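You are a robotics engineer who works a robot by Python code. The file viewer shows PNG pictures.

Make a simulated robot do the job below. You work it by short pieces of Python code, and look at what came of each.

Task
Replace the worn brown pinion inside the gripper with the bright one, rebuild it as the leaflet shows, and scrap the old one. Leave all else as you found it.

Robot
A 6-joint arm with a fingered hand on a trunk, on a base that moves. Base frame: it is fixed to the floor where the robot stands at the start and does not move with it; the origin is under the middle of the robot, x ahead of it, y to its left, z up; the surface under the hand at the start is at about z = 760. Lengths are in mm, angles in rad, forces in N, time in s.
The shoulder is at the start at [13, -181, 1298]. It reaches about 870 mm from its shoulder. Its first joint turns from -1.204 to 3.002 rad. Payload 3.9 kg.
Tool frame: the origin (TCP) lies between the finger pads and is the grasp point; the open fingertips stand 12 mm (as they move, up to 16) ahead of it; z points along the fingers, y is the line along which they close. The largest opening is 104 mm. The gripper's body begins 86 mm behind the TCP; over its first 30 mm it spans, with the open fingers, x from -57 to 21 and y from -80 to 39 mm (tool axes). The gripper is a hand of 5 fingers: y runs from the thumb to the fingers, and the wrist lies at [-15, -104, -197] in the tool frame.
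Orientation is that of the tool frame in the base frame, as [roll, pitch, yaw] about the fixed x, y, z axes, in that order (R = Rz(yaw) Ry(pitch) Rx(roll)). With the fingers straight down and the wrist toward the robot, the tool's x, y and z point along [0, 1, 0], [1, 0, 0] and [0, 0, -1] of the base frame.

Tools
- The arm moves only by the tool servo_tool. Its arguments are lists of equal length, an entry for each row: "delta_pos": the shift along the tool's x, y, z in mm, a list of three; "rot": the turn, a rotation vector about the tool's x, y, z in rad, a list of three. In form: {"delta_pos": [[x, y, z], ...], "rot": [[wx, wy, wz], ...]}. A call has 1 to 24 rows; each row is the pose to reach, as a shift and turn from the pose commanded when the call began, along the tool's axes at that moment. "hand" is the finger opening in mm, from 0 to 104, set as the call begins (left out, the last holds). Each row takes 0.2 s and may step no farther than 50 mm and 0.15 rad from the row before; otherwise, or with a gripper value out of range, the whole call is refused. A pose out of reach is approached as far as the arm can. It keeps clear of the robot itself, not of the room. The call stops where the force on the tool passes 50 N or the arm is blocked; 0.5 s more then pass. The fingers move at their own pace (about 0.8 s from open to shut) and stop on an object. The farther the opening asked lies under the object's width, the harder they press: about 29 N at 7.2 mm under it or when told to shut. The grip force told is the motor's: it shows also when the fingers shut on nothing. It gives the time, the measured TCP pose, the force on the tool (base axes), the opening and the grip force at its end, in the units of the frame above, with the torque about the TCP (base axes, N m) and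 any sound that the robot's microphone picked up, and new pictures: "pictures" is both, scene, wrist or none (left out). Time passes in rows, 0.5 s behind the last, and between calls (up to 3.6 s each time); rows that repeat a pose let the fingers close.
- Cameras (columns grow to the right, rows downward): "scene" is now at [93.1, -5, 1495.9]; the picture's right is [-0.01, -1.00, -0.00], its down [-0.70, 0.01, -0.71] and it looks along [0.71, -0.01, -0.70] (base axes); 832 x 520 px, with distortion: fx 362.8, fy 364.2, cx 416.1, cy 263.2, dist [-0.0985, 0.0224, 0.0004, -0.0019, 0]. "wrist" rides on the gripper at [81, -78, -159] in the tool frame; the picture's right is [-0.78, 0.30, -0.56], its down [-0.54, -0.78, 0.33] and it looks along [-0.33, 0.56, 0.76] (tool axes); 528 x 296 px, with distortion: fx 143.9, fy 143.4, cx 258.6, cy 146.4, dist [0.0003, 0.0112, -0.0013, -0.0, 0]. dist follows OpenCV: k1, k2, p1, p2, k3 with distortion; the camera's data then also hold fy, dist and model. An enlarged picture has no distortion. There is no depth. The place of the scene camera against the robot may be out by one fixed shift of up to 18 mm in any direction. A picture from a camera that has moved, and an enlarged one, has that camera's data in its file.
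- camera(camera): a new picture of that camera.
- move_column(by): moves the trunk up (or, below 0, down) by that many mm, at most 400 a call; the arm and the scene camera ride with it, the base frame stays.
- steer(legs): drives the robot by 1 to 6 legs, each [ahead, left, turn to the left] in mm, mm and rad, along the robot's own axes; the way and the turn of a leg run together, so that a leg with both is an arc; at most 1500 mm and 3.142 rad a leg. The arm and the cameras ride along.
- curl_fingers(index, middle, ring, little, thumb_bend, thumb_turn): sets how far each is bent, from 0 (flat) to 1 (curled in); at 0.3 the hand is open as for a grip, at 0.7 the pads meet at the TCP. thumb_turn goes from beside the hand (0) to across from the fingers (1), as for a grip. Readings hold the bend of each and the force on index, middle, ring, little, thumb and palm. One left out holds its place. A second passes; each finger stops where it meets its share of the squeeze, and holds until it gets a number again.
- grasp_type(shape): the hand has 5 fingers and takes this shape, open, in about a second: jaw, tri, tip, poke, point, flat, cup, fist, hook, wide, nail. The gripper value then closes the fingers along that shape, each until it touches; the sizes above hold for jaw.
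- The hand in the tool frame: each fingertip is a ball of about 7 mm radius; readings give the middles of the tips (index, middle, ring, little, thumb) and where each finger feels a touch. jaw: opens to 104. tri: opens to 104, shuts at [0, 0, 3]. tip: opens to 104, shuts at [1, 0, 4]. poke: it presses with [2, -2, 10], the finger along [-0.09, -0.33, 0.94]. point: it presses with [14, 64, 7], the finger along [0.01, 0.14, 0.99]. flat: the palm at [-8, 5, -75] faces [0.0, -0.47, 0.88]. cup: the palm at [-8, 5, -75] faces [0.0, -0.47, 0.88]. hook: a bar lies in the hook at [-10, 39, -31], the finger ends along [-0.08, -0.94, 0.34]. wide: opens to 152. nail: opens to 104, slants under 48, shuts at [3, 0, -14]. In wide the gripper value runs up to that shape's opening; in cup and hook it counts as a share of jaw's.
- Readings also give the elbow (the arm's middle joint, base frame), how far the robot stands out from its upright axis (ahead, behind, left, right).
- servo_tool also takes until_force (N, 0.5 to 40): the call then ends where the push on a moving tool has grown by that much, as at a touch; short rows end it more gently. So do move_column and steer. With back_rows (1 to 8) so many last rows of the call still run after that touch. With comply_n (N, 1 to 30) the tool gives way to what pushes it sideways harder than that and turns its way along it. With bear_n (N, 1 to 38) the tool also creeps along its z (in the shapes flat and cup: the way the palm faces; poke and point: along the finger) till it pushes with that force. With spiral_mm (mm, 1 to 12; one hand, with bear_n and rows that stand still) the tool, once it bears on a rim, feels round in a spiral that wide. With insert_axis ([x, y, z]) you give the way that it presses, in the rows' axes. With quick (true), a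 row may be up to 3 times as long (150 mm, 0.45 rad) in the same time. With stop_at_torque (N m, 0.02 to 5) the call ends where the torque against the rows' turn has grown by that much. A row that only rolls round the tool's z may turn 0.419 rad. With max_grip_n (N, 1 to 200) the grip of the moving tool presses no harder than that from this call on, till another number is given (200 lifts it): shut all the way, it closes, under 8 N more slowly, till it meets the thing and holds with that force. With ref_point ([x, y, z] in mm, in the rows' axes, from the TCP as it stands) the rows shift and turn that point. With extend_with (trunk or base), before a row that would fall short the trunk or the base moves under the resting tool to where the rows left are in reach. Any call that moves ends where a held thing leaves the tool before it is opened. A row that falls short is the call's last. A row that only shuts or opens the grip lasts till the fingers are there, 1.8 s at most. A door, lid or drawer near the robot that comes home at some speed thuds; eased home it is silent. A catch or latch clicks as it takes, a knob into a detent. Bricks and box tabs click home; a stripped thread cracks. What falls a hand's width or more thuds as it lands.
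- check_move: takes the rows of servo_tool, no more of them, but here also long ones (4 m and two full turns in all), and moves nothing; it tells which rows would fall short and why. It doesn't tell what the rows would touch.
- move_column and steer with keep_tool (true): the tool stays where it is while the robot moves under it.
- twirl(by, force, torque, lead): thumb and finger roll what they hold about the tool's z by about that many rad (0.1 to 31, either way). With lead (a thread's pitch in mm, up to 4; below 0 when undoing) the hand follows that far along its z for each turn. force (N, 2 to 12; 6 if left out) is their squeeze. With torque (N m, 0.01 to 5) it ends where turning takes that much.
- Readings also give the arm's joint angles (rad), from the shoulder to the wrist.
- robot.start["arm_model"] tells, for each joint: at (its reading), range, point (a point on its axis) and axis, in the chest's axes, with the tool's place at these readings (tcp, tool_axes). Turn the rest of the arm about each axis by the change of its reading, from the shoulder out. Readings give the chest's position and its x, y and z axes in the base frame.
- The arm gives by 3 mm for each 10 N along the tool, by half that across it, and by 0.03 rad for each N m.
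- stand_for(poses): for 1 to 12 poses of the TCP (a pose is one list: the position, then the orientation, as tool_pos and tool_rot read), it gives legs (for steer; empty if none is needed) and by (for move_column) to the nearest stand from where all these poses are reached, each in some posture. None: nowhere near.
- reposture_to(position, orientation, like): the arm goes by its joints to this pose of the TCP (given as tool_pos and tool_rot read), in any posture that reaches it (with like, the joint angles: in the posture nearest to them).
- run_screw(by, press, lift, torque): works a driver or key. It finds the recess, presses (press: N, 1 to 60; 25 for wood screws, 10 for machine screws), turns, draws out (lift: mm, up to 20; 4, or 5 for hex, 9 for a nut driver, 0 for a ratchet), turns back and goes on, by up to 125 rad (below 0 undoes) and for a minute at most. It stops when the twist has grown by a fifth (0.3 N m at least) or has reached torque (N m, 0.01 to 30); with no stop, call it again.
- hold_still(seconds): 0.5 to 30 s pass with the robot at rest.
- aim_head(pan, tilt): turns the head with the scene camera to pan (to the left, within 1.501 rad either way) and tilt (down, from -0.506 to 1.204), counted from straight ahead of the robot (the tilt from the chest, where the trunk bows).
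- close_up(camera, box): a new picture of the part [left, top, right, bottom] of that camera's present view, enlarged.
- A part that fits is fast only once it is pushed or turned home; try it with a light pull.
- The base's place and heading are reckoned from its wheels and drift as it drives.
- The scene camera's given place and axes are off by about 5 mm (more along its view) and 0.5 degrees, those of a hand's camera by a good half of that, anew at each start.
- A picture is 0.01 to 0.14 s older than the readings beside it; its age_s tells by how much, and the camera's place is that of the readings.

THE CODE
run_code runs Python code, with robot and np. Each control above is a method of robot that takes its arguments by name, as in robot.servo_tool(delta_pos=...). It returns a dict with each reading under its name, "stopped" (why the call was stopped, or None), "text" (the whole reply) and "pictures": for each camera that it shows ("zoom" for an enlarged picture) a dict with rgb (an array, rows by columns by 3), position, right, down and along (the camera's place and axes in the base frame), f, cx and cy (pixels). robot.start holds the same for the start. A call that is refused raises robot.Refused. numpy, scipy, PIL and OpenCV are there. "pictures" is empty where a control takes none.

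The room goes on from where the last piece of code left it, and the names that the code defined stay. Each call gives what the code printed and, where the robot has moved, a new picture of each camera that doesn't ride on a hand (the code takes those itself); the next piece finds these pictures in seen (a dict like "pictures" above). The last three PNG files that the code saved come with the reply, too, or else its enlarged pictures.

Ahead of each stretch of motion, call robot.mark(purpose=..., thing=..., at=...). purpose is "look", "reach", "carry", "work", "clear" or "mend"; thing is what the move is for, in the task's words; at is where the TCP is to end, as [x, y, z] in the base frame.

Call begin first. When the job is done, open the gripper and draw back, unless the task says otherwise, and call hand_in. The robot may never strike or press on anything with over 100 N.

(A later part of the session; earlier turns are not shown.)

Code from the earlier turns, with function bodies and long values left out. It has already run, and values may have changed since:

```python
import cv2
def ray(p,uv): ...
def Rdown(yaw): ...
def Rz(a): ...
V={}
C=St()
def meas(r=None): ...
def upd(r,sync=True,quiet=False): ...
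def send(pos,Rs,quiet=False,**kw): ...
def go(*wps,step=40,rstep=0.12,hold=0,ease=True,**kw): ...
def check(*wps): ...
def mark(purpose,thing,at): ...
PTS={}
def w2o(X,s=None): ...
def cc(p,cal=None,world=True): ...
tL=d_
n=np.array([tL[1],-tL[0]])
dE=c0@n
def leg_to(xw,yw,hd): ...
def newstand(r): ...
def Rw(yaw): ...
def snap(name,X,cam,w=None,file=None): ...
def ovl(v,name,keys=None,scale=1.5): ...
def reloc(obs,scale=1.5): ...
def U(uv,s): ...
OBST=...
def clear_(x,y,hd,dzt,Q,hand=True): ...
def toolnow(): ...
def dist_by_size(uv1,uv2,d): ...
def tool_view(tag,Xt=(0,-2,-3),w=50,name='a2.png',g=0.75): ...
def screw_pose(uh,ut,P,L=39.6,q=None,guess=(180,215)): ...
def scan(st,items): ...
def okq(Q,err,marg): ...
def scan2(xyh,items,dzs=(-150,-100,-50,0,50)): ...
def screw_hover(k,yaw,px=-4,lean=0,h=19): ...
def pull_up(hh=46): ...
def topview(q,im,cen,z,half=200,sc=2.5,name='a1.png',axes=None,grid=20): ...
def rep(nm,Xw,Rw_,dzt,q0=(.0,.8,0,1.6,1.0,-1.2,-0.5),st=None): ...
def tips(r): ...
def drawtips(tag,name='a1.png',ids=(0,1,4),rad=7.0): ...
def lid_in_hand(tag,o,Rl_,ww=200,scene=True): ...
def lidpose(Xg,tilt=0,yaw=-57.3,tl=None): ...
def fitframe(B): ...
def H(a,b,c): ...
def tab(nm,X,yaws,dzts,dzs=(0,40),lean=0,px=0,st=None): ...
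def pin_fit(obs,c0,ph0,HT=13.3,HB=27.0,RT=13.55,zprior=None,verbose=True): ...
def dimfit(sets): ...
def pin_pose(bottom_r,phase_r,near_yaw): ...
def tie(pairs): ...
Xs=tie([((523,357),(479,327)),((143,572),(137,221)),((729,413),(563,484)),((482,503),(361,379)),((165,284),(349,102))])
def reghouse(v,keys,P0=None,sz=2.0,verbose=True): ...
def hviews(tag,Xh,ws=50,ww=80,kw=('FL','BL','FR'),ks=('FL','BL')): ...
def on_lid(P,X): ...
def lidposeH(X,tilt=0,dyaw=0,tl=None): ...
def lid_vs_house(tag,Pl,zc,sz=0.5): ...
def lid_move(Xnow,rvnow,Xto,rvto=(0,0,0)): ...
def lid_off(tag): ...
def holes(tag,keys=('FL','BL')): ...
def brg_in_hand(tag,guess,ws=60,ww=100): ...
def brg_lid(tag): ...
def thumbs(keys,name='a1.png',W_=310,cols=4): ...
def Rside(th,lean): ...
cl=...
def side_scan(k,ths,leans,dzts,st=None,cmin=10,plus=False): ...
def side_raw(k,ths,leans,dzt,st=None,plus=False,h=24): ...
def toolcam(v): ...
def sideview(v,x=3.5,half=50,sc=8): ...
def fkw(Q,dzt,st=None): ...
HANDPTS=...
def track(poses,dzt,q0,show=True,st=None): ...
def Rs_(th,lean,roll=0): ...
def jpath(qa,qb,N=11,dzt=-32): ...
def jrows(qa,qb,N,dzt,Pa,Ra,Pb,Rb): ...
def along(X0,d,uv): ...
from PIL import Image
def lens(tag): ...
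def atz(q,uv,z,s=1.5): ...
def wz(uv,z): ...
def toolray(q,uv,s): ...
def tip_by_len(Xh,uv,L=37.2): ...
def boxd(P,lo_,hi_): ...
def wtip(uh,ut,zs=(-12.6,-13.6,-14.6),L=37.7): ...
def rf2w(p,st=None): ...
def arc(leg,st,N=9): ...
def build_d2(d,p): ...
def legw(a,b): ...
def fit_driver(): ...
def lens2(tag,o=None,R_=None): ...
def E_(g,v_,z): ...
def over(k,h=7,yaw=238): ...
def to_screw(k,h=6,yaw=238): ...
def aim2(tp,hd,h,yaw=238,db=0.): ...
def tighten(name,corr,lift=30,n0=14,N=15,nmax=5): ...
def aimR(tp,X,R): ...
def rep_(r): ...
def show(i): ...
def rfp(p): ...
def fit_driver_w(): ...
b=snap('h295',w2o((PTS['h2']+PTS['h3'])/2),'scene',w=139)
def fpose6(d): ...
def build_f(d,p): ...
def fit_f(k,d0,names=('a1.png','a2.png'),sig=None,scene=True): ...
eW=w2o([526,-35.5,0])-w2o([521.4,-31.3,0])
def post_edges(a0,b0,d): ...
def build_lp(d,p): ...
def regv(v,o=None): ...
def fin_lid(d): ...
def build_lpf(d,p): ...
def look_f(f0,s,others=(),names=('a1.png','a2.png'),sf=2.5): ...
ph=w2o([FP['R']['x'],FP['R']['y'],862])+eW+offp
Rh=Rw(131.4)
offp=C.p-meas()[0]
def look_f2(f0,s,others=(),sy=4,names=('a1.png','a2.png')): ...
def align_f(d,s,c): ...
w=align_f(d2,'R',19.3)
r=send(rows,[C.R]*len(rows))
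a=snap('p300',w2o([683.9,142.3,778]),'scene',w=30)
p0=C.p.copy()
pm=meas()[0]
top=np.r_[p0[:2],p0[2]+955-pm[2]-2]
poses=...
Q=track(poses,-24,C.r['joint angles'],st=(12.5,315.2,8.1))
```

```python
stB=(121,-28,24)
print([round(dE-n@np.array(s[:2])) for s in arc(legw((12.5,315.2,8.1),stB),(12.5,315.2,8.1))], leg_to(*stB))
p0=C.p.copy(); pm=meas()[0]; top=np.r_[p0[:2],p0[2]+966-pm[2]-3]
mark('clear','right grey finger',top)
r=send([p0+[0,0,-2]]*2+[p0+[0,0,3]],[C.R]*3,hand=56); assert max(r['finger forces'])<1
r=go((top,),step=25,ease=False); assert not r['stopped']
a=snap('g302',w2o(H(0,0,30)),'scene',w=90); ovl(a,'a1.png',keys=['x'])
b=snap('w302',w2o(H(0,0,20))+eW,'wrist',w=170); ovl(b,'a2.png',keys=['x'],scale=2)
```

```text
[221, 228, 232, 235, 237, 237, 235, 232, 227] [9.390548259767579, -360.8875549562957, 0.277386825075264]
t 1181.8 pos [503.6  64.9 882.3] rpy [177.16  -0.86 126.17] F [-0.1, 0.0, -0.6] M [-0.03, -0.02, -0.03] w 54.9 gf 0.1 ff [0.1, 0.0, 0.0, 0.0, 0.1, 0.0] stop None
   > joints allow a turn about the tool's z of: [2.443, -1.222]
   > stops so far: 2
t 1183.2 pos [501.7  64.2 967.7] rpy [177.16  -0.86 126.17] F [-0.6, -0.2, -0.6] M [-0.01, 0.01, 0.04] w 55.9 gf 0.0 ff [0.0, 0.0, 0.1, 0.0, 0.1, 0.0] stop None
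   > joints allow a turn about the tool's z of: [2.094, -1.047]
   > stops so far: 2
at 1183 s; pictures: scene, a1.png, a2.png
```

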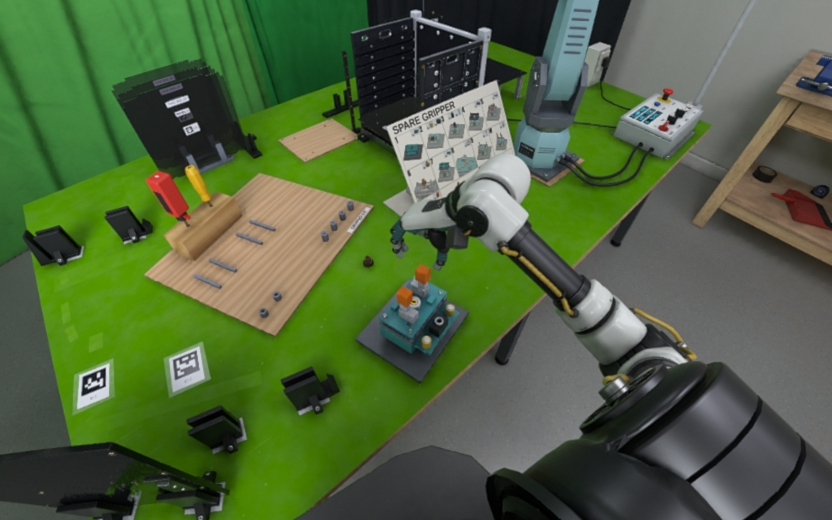

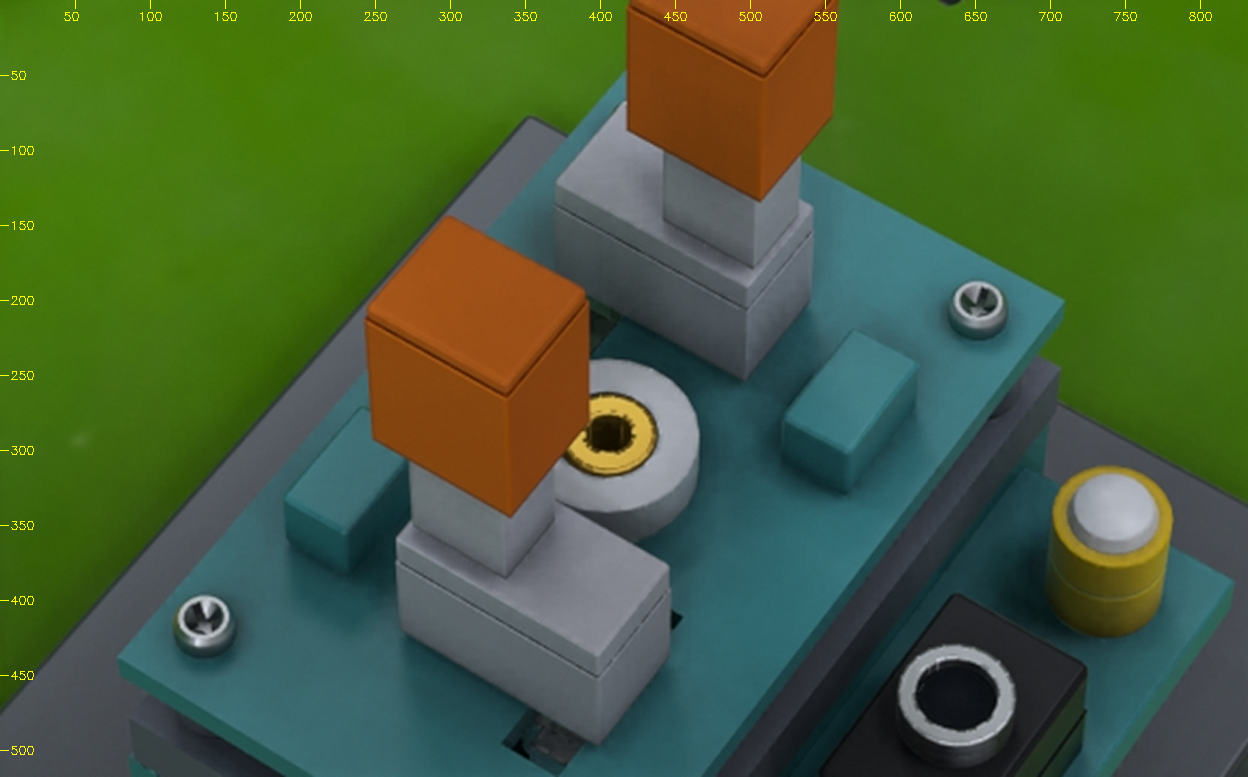

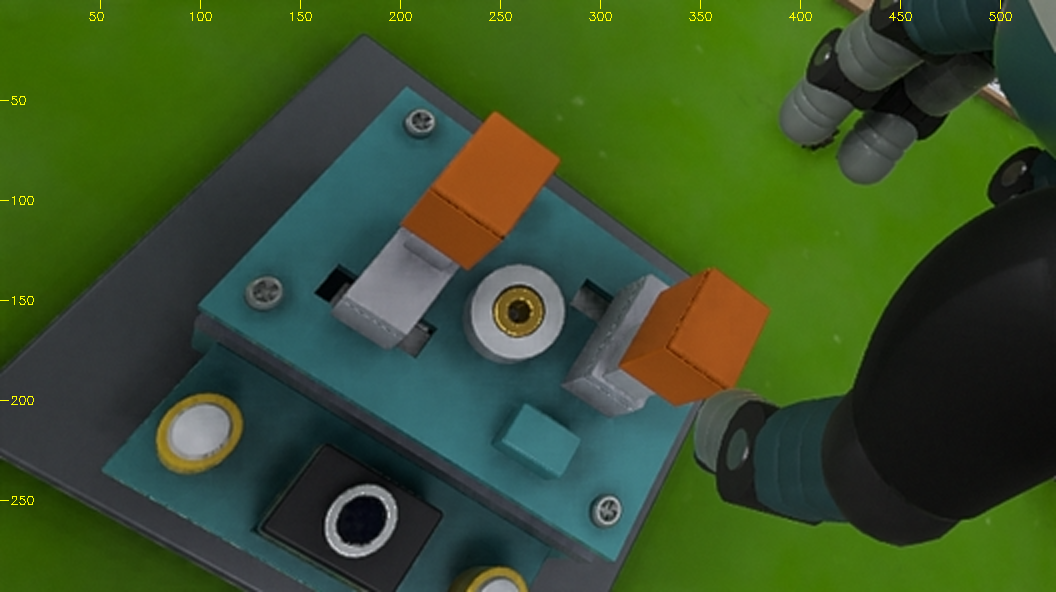

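```python
mark('reach','old brown pinion',w2o([684,142,786]))
r=robot.steer(legs=[leg_to(*stB)]); upd(r); newstand(r)
a=snap('t303',w2o([700,60,800]),'scene',w=200); ovl(a,'a1.png',keys=['old','h1','h2','h3','h4','bR'])
b=snap('g303',w2o(H(0,0,10)),'scene',w=139); 
for k,(a_,b_) in dict(cBL=(-65.4,40.25),cFL=(-65.4,-40.25),cFR=(65.4,-40.25),cBR=(65.4,40.25)).items(): PTS[k]=np.array([464.7,110.3,852.32])+Rz(np.radians(-57.6))@[a_,b_,0]
ovl(b,'a2.png',keys=['cBL','cFL','cFR','cBR'])
```

```text
t 1186.1 pos [ 641.2 -140.8  966.7] rpy [177.1   -0.74 141.64] F [0.9, 0.4, 0.3] M [-0.03, 0.03, -0.02] w 55.9 gf 0.0 ff [0.1, 0.0, 0.0, 0.0, 0.0, 0.0] stop None
   > stops so far: 2
stand 23 (124.0, -15.2, 0.358) [-7.22 -0.73  0.06]
at 1186 s; pictures: scene, a1.png, a2.png
```

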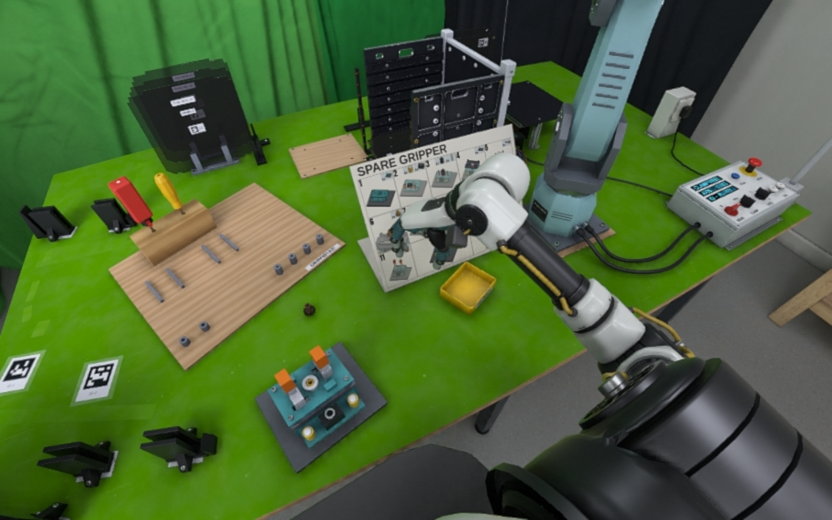

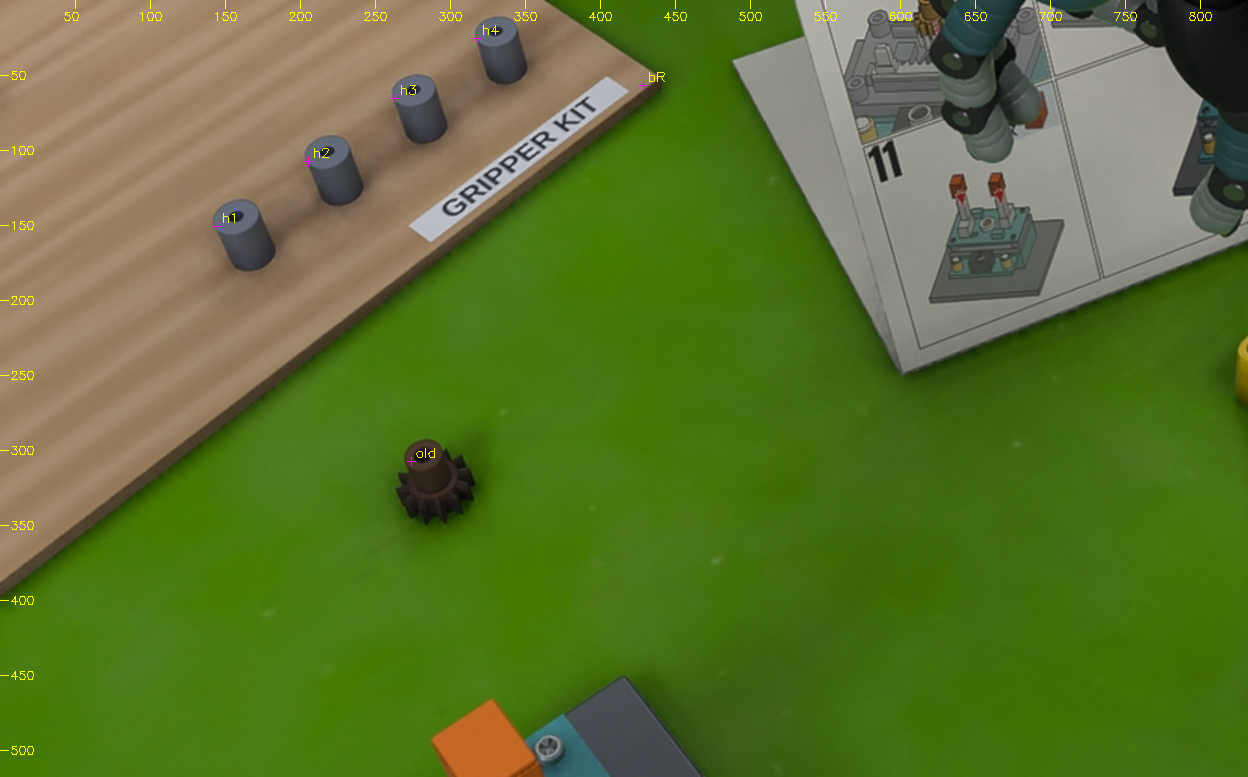

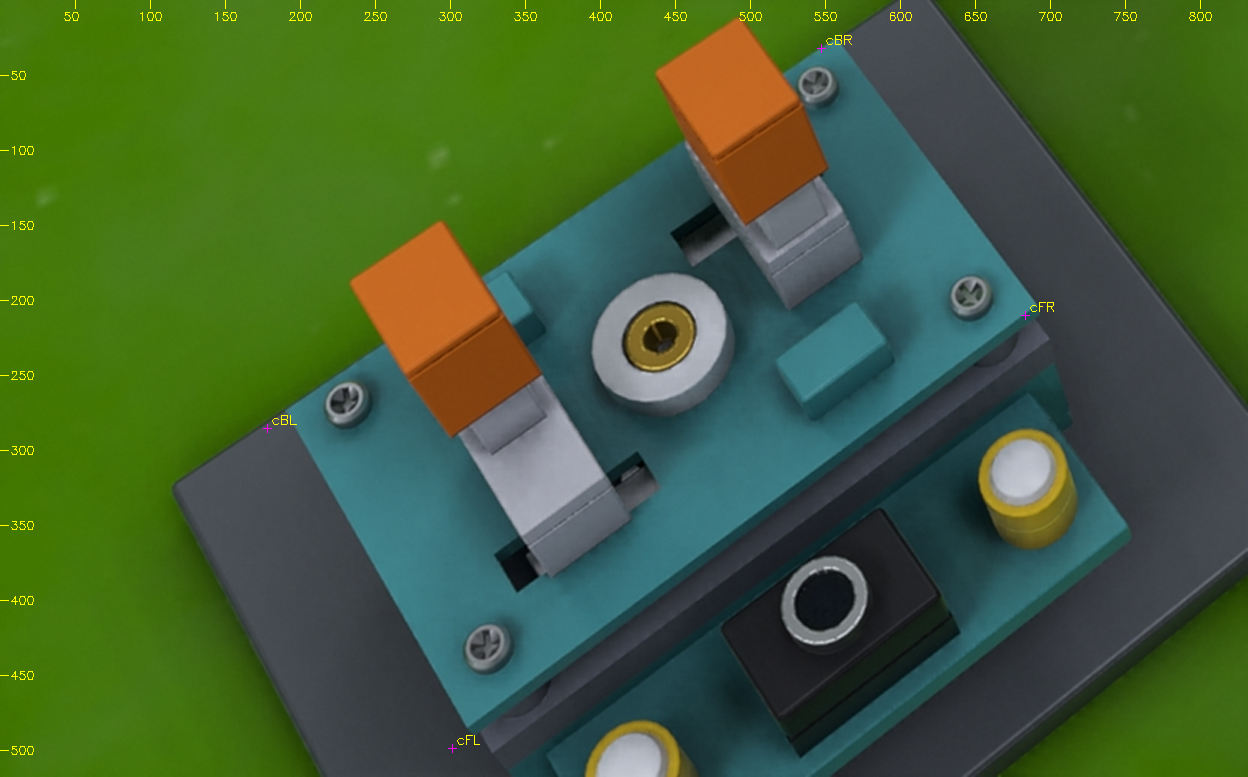

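```python
reloc({'t303':{'h1':(235,217),'h2':(327,152),'h3':(413,90),'h4':(495,31),'old':(422,456)},'g303':{'cBL':(287,413),'cFL':(468,728),'cFR':(1039,304),'cBR':(835,38)}})
PTS['bin']=np.array([695,-228,760.])
a=snap('b303',w2o([705,-215,780]),'scene',w=110); ovl(a,'a1.png',keys=['bin'])
b=snap('c303',w2o([705,-215,780])+eW,'wrist',w=170); ovl(b,'a2.png',keys=['bin'],scale=2)
```

```text
stand 23 change [-1.37 -0.52 10.16] rms mm 0.65 world [115.42 -16.44] 24.33051321056748 gap 228.60042974134979
at 1186 s; pictures: a1.png, a2.png
```

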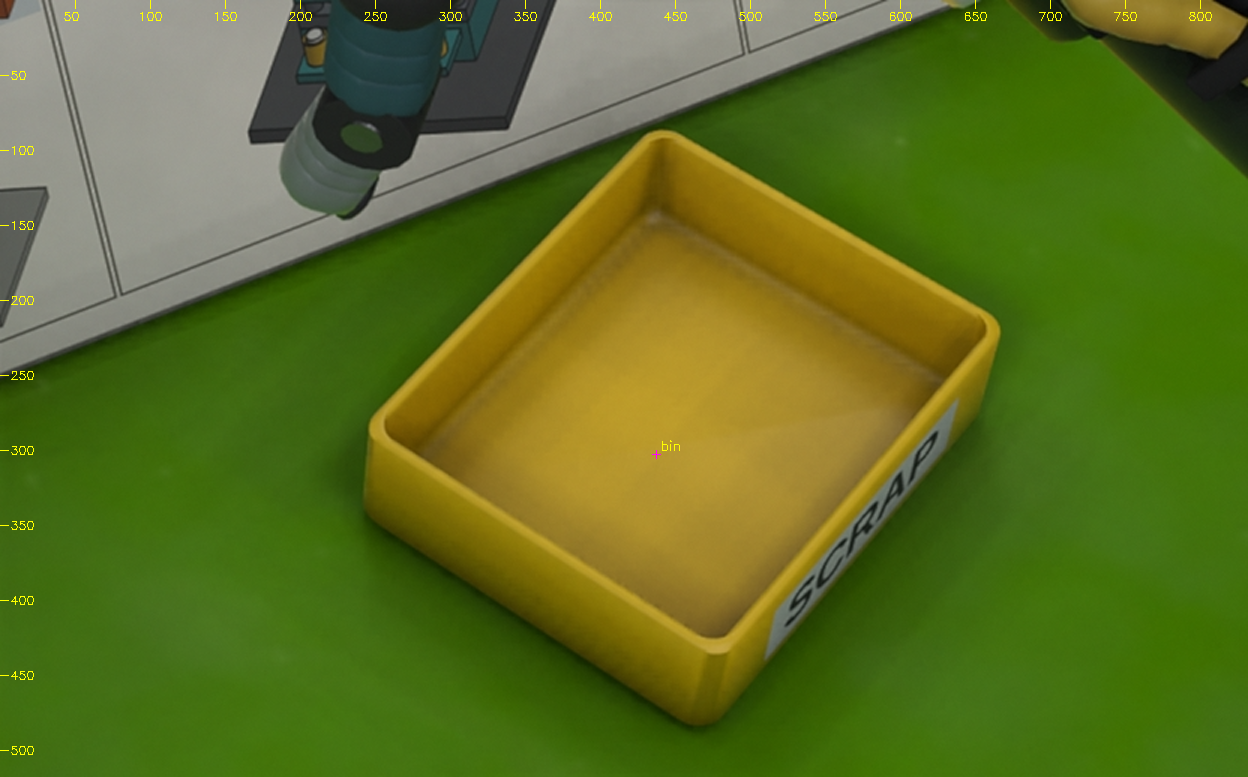

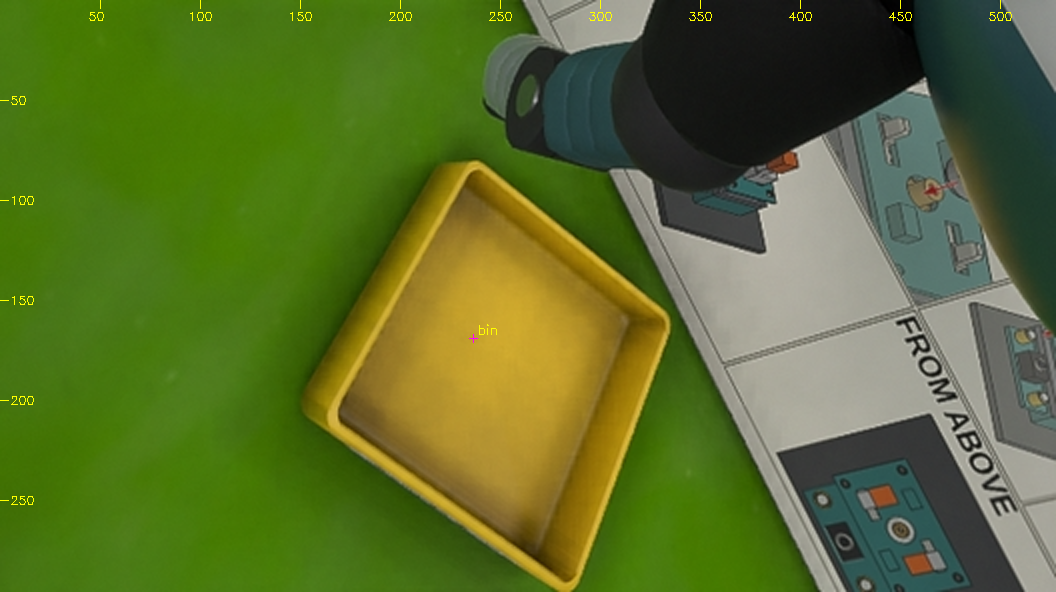

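```python
q=cc(V['b303'])
def onZ(uv,z,q=q,s=1.5): o,v=ray(q,U(uv,s)); return o+v*(z-o[2])/v[2]
nb=onZ((702,725),760); o,v=ray(q,U((716,654),1.5)); t_=((nb-o)[:2]@v[:2])/(v[:2]@v[:2]); zr=(o+v*t_)[2]; print('rim',zr)
cs=np.array([onZ(uv,zr) for uv in [(366,424),(662,126),(1004,326),(718,657)]]); print(cs.round(0)); BIN=cs.mean(0); print(BIN)
l1,l2=onZ((0,375),760),onZ((960,5),760); tl_=(l2-l1)/np.linalg.norm(l2-l1); nl=np.array([-tl_[1],tl_[0],0]); print(l1,l2,nl,'bin centre to leaflet foot',(l1-BIN)@nl,'top corner',(np.array([872,28,1015])-l1)@nl)
st=(115.4,-16.4,24.33)
poses=[(np.array([640,-40,950.]),Rdown(155)),(np.array([675,110,880.]),Rdown(172)),(np.array([684,142,815.]),Rdown(175)),(np.array([684,142,786.]),Rdown(175)),(np.array([684,142,850.]),Rdown(175)),(np.array([670,-20,880.]),Rdown(160)),(np.r_[BIN[:2],850.],Rdown(145)),(np.r_[BIN[:2],792.],Rdown(145))]
Q=track(poses,-24,C.r['joint angles'],st=st)
for (p_,R_),q_ in zip(poses,Q):
    P_=p_+HANDPTS@R_.T; lean=((np.array([872,28,1015])-l1)@nl)/255
    print(round(float(np.min((l1-P_)@nl+lean*(P_[:,2]-760)))),round(float(np.min(np.linalg.norm(P_[:,None]-OBST['pads'][None],axis=2)))),end=' | ')
print(HANDPTS.shape)
```

```text
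rim 785.9479623197477
[[ 692. -163.  786.]
 [ 764. -242.  786.]
 [ 700. -302.  786.]
 [ 626. -222.  786.]]
[ 695.66 -232.34  785.95]
[734.56 -90.79 760.  ] [ 813.96 -327.92  760.  ] [0.95 0.32 0.  ] bin centre to leaflet foot 81.83299323522371 top corner 168.04754251147094
[640. -40. 950.] [ 0.3   0.36  2.04  0.76 -1.69 -0.37] err 0.0 s69 low 958 {}
[675. 110. 880.] [ 0.58 -0.06  1.44  0.48 -1.6  -0.87] err 0.0 s106 low 888 {}
[684. 142. 815.] [ 0.65 -0.1   1.11  0.47 -1.39 -1.02] err 0.0 s82 low 823 {}
[684. 142. 786.] [ 0.66 -0.09  1.    0.49 -1.3  -1.07] err 0.0 s72 low 794 {'pads': 41}
[684. 142. 850.] [ 0.65 -0.1   1.21  0.46 -1.48 -0.97] err 0.0 s91 low 858 {}
[670. -20. 880.] [ 0.34  0.26  1.75  0.7  -1.56 -0.64] err 0.0 s92 low 888 {}
[ 696. -232.  850.] [ 0.03  0.89  1.66  1.21 -1.06 -0.54] err 0.0 s67 low 858 {}
[ 696. -232.  792.] [ 0.07  0.76  1.5   1.15 -1.04 -0.69] err 0.0 s73 low 800 {}
170 182 | 42 129 | -20 86 | -39 77 | 3 108 | 88 176 | 116 327 | 78 318 | (15, 3)
at 1186 s; pictures: none, as the robot has not moved
```

```python
offp=C.p-meas()[0]
ph=w2o([684,142,812])+eW*.5+offp; Rh=Rw(178)
w=[(w2o([645,-20,950])+offp,Rw(160)),(w2o([680,118,870])+offp,Rw(176)),(ph,Rh)]
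t=check(*w); assert 'every row' in t
mark('reach','old brown pinion',ph-[0,0,26])
r=go(*w,step=35,hand=30,max_grip_n=12); print(r['fingertips'],r['joint angles'])
a=snap('p304',w2o([683.9,142.3,790]),'scene',w=45); ovl(a,'a1.png',keys=['old'])
b=snap('q304',w2o([683.9,142.3,786]),'wrist',w=70); ovl(b,'a2.png',keys=['old'],scale=2)
```

```text
every row is in reach
t 1189.3 pos [705.3 103.7 814.4] rpy [179.97  -0.17 174.01] F [0.1, 0.3, -0.3] M [0.0, -0.01, -0.05] w 30.7 gf 0.1 ff [0.1, 0.0, 0.0, 0.1, 0.0, 0.1] stop None
   > joints allow a turn about the tool's z of: [0.524, -0.349]
   > stops so far: 2
[[9.0, 22.0, 4.3], [-8.7, 22.5, 3.2], [-24.5, -7.0, -56.0], [-36.2, -8.5, -62.0], [0.1, -22.6, 3.7]] [0.689, -0.093, 0.0, 1.03, 0.492, -1.384, -1.079]
at 1189 s; pictures: scene, a1.png, a2.png
```

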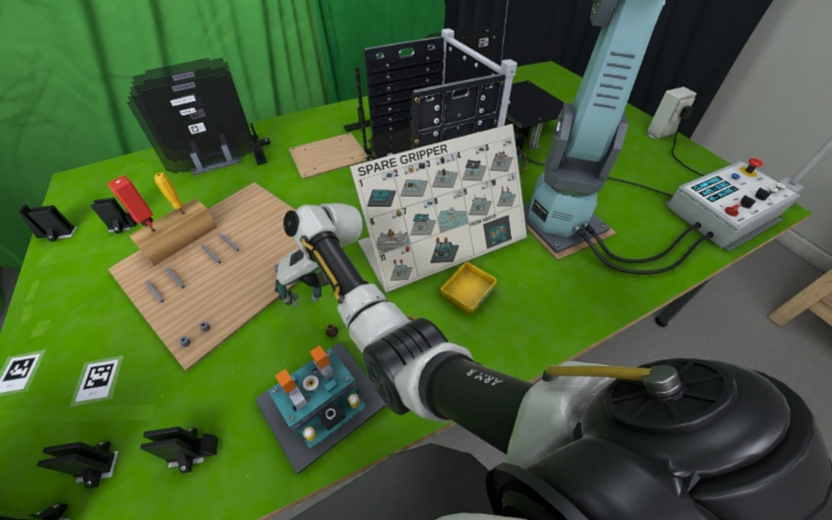

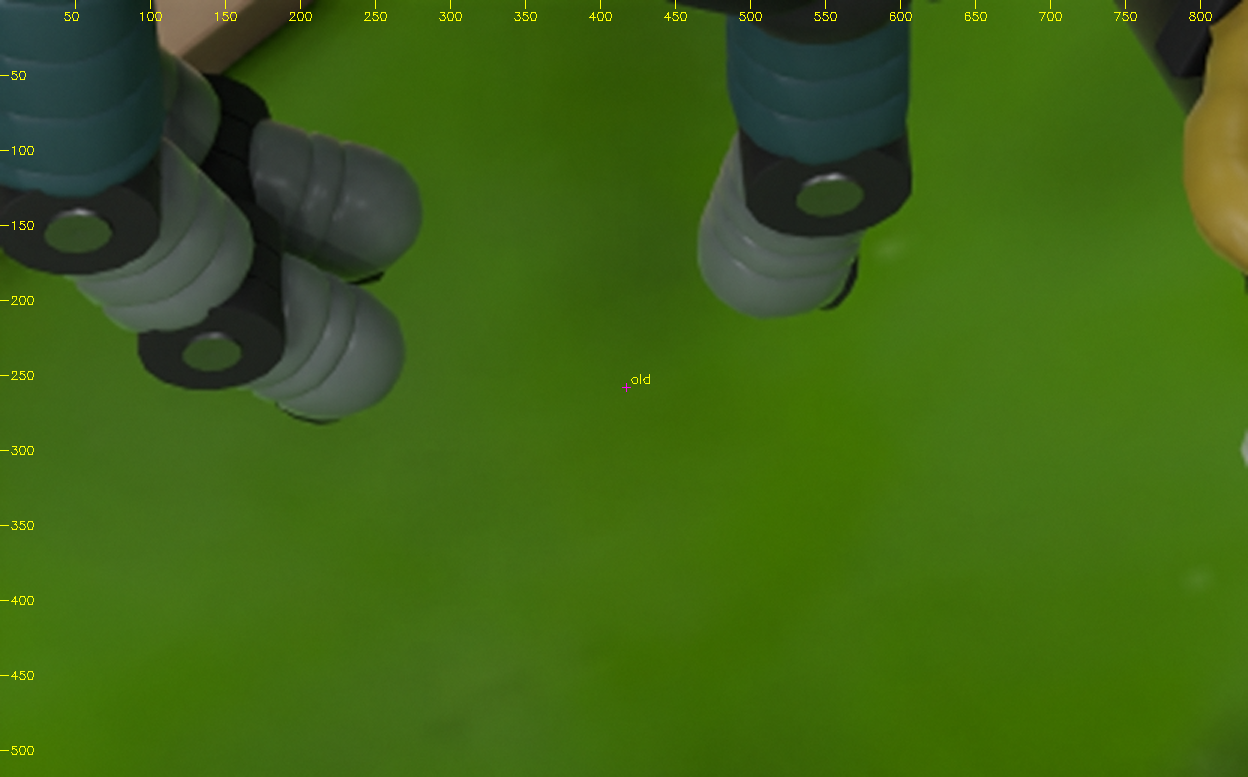

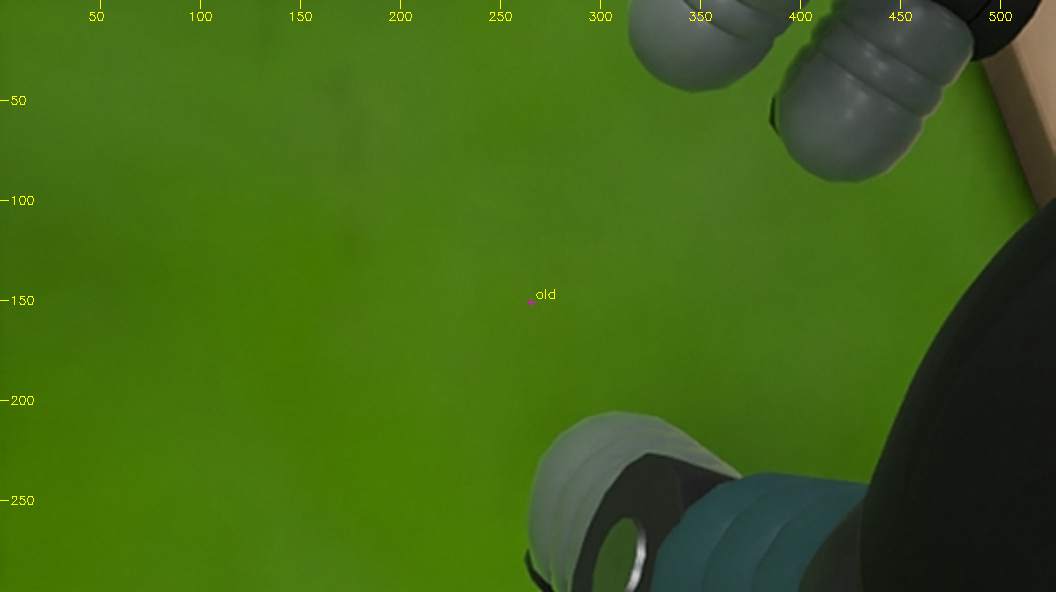

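```python
s0=robot.camera(camera='scene')['pictures']['scene']
z=robot.close_up(camera='scene',box=[270,290,400,371])['pictures']['zoom']; z['stand']=C.stand
Image.fromarray(cv2.resize(z['rgb'],None,fx=1.5,fy=1.5,interpolation=cv2.INTER_CUBIC)).save('a1.png')
w=robot.camera(camera='wrist')['pictures']['wrist']; Image.fromarray(cv2.resize(w['rgb'],None,fx=2.2,fy=2.2,interpolation=cv2.INTER_CUBIC)).save('a2.png')
print(C.r['text'])
```

```text
time_s: 1189.3
tool_pos: [705.3, 103.7, 814.4]
tool_rot: [3.141, -0.003, 3.037]
force: [0.1, 0.3, -0.3]
moment: [0.0, -0.01, -0.05]
grip_width: 30.7
grasp_force: 0.1
shape: tri
bend: [0.59, 0.59, 0.95, 0.96, 0.58, 1.0]
finger forces: [0.1, 0.0, 0.0, 0.1, 0.0, 0.1]
fingertips: [[9.0, 22.0, 4.3], [-8.7, 22.5, 3.2], [-24.5, -7.0, -56.0], [-36.2, -8.5, -62.0], [0.1, -22.6, 3.7]]
joint angles: [0.689, -0.093, 0.0, 1.03, 0.492, -1.384, -1.079]
elbow: [403.9, -75.8, 1033.8]
joints allow a turn about the tool's z of: [0.524, -0.349]
trunk travel left (down, up): [-378.0, 79.0]
robot x, y, heading: [124.0, -15.1, 0.358]
stands out: [654.0, 293.0, 284.0, 284.0]
chest position: [102.2, -29.0, 1274.5]
chest axes: [[0.9373, 0.3479, -0.0195], [-0.3479, 0.9375, 0.0017], [0.0189, 0.0052, 0.9998]]
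head pan, tilt: [-0.548, 0.85]
stops so far: 2
at 1189 s; pictures: a1.png, a2.png
```

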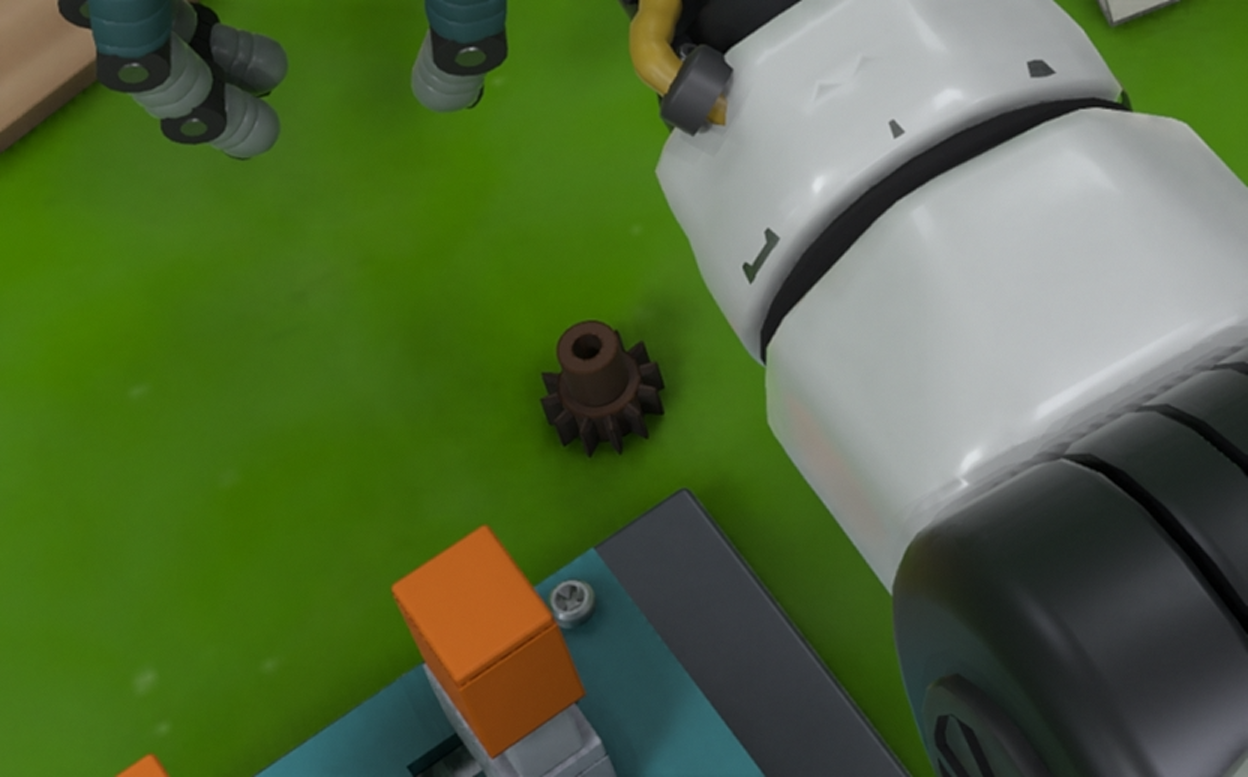

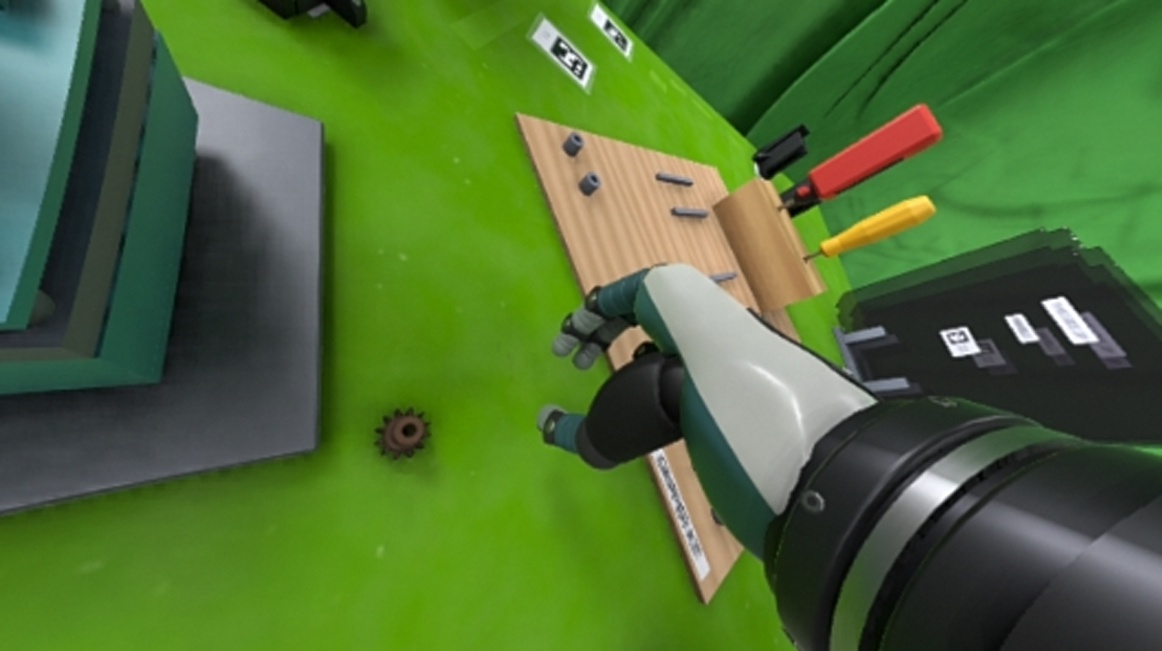

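```python
q=cc(z); Xs=onZ((587,347),786,q); print(Xs)
b=snap('q305',w2o(Xs),'wrist',w=50); PTS['old']=Xs; ovl(b,'a2.png',keys=['old'],scale=2)
for yw in (165,172,178,185):
    Q=track([(np.r_[Xs[:2],812],Rdown(yw)),(Xs,Rdown(yw))],-24,C.r['joint angles'],st=st)
    P_=Xs+HANDPTS@Rdown(yw).T; print('  hand-pads',round(float(np.min(np.linalg.norm(P_[:,None]-OBST['pads'][None],axis=2)))),'hand-housing',round(float(np.min(np.linalg.norm(P_[:,None]-OBST['grip'][None],axis=2)))))
```

```text
Traceback (most recent call last):
  File "code629", line 1, in <module>
    q=cc(z); Xs=onZ((587,347),786,q); print(Xs)
  File "code26", line 48, in cc
    pos,R=cpose(p,cal,world); q=dict(p); q.update(position=pos,right=R[0],down=R[1],along=R[2]); q.pop('_R',None); return q
          ~~~~~^^^^^^^^^^^^^
  File "code93", line 3, in cpose
    cal=cal or CAL; c=cal[p['cam']]; R=p.get('_R')
                          ~^^^^^^^
KeyError: 'cam'
at 1189 s; pictures: none, as the robot has not moved
```

```python
z['cam']='scene'; q=cc(z); Xs=onZ((587,347),786,q); print(Xs)
b=snap('q305',w2o(Xs),'wrist',w=50); PTS['old']=Xs; ovl(b,'a2.png',keys=['old'],scale=2)
for yw in (165,172,178,185):
    Q=track([(np.r_[Xs[:2],812],Rdown(yw)),(Xs,Rdown(yw))],-24,C.r['joint angles'],st=st)
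    P_=Xs+HANDPTS@Rdown(yw).T; print('  hand-pads',round(float(np.min(np.linalg.norm(P_[:,None]-OBST['pads'][None],axis=2)))),'hand-housing',round(float(np.min(np.linalg.norm(P_[:,None]-OBST['grip'][None],axis=2)))))
```

```text
[620.88  91.76 786.  ]
[621.  92. 812.] [ 0.33 -0.11  1.59  0.38 -1.46 -0.83] err 0.0 s102 low 820 {}
[621.  92. 786.] [ 0.32 -0.1   1.52  0.39 -1.39 -0.86] err 0.0 s103 low 794 {}
  hand-pads 36 hand-housing 65
[621.  92. 812.] [ 0.36 -0.08  1.55  0.45 -1.51 -0.93] err 0.0 s103 low 820 {}
[621.  92. 786.] [ 0.35 -0.08  1.48  0.46 -1.44 -0.97] err 0.0 s104 low 794 {}
  hand-pads 51 hand-housing 73
[621.  92. 812.] [ 0.39 -0.07  1.51  0.5  -1.56 -1.02] err 0.0 s105 low 820 {}
[621.  92. 786.] [ 0.38 -0.06  1.44  0.51 -1.49 -1.06] err 0.0 s104 low 794 {}
  hand-pads 64 hand-housing 75
[621.  92. 812.] [ 0.43 -0.05  1.46  0.55 -1.61 -1.12] err 0.0 s105 low 820 {}
[621.  92. 786.] [ 0.42 -0.05  1.38  0.56 -1.54 -1.16] err 0.0 s102 low 794 {}
  hand-pads 80 hand-housing 69
at 1189 s; pictures: a2.png
```

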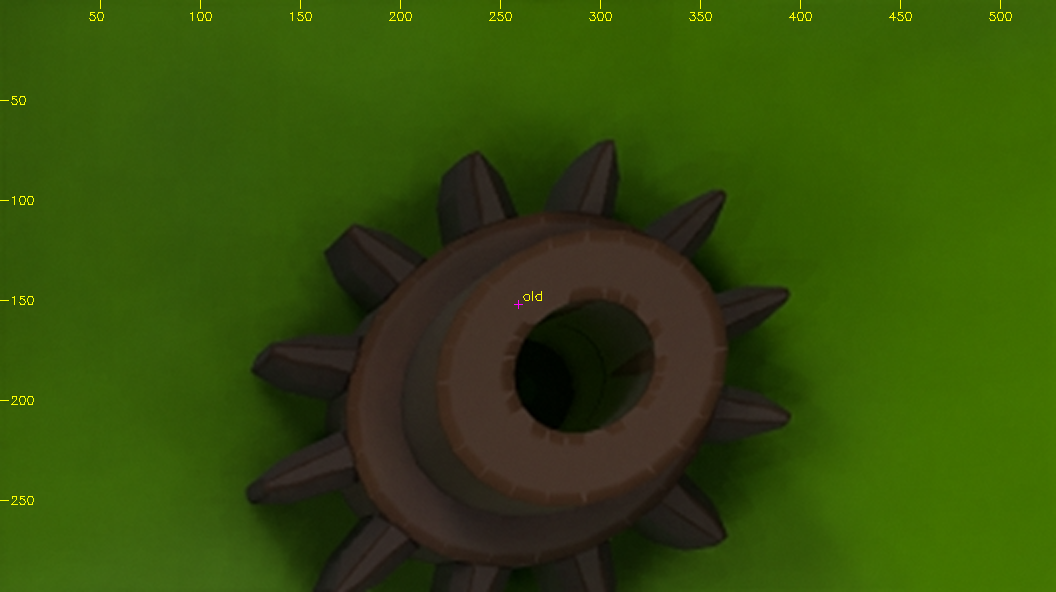

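```python
Xw=onZ((584,366),786.5,cc(b),2); print(Xw)
p,R=toolnow(); Rh=Rw(182); tgt=w2o(Xw)+[0,0,20]-Rh@[0,1,0]; ph=C.p+(tgt-p)
t=check((ph,Rh)); assert 'every row' in t
mark('reach','old brown pinion',ph-[0,0,20])
r=go((ph,Rh),step=20,hold=1); print(r['fingertips'])
PTS['old']=Xw
a=snap('p306',w2o(Xw),'scene',w=45); ovl(a,'a1.png',keys=['old'])
b=snap('q306',w2o(Xw),'wrist',w=70); ovl(b,'a2.png',keys=['old'],scale=2)
```

```text
[625.37  90.15 786.5 ]
every row is in reach
t 1190.9 pos [638.4  53.2 805.4] rpy [179.85  -0.06 178.08] F [1.0, 0.7, -0.4] M [0.02, 0.0, 0.01] w 30.7 gf 0.0 ff [0.0, 0.1, 0.0, 0.0, 0.1, 0.0] stop None
   > joints allow a turn about the tool's z of: [0.524, -1.222]
   > stops so far: 2
[[9.0, 22.0, 4.3], [-8.7, 22.5, 3.2], [-24.5, -7.0, -56.0], [-36.2, -8.5, -62.0], [0.1, -22.6, 3.7]]
at 1191 s; pictures: scene, a1.png, a2.png
```

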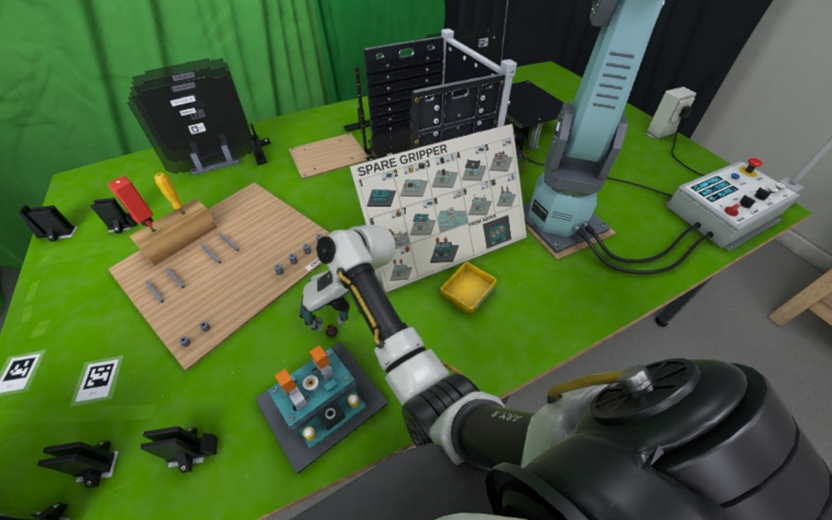

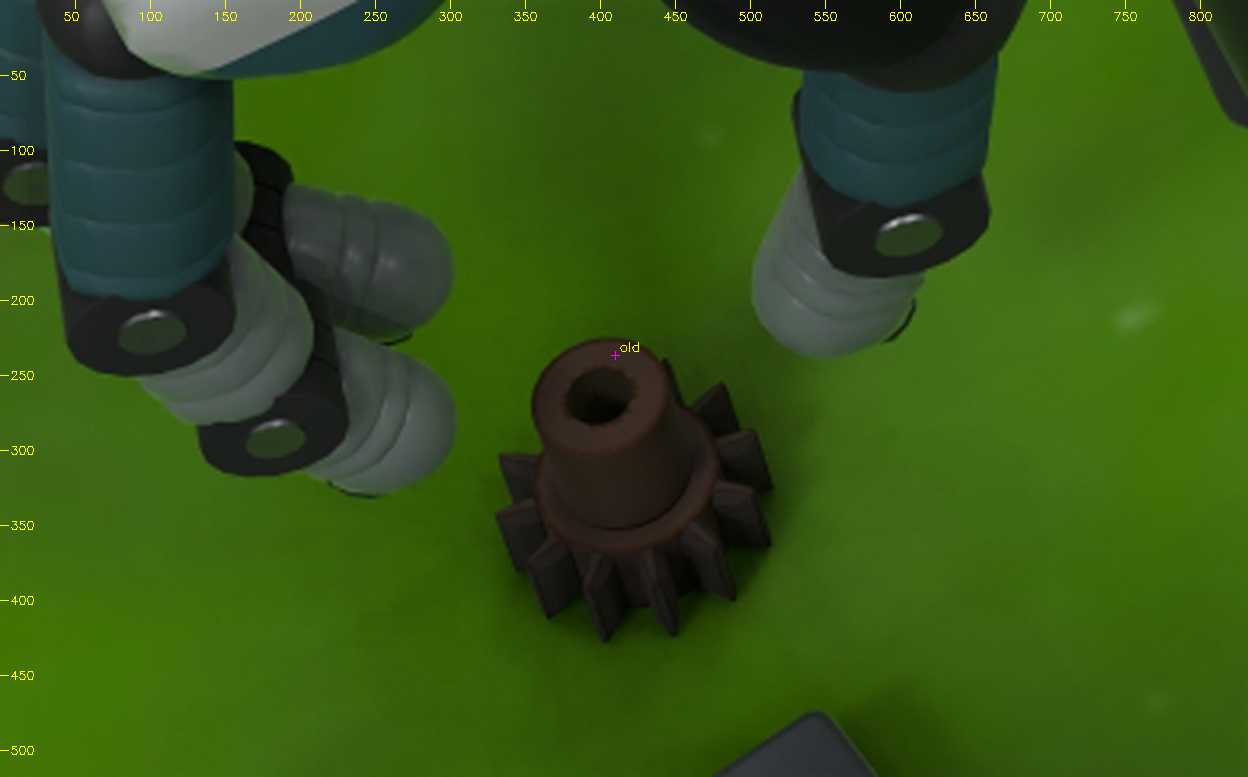

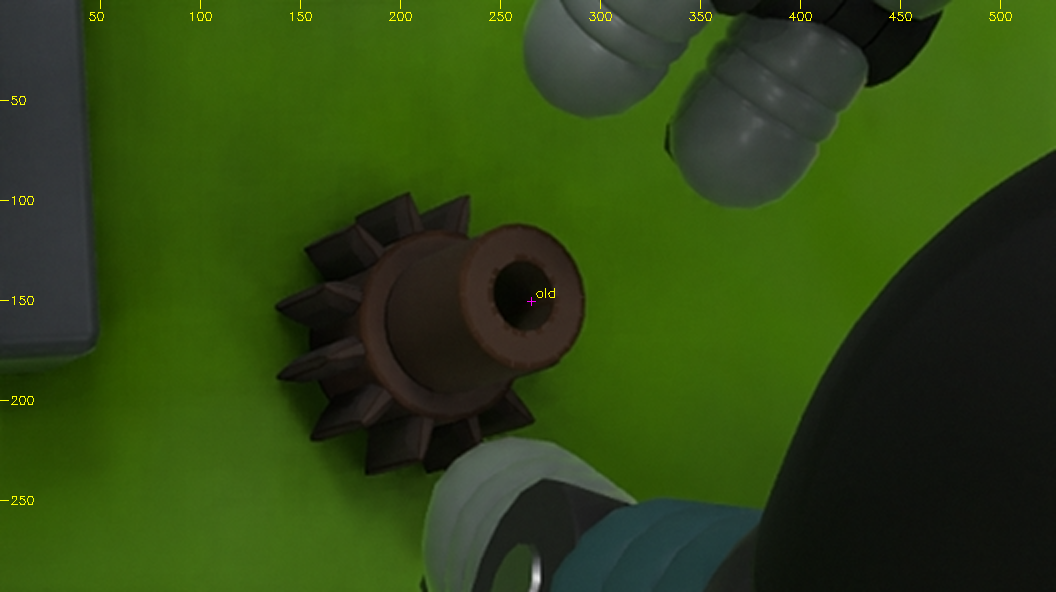

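```python
Xw=onZ((523,294),786.5,cc(b),2); p,R=toolnow(); tl=(w2o(Xw)-p)@R; print('hub top in tool',tl.round(1))
dl=R@(tl-[0,0.8,-1.0]); assert np.abs(dl[:2]).max()<5
mark('reach','old brown pinion',C.p+dl)
r=go((C.p+dl*[1,1,.4],),(C.p+dl,),step=8)
b=snap('q307',w2o(Xw),'wrist',w=70); ovl(b,'a2.png',keys=['old'],scale=2)
a=snap('p307',w2o(Xw),'scene',w=45); ovl(a,'a1.png',keys=['x'])
```

```text
hub top in tool [-0.3  2.6 18.1]
t 1192.1 pos [639.6  54.7 785.6] rpy [179.85  -0.11 178.08] F [-0.4, 1.1, -0.5] M [-0.02, 0.02, -0.02] w 30.7 gf 0.1 ff [0.0, 0.1, 0.0, 0.1, 0.0, 0.0] stop None
   > joints allow a turn about the tool's z of: [0.524, -1.047]
   > stops so far: 2
at 1192 s; pictures: scene, a2.png, a1.png
```

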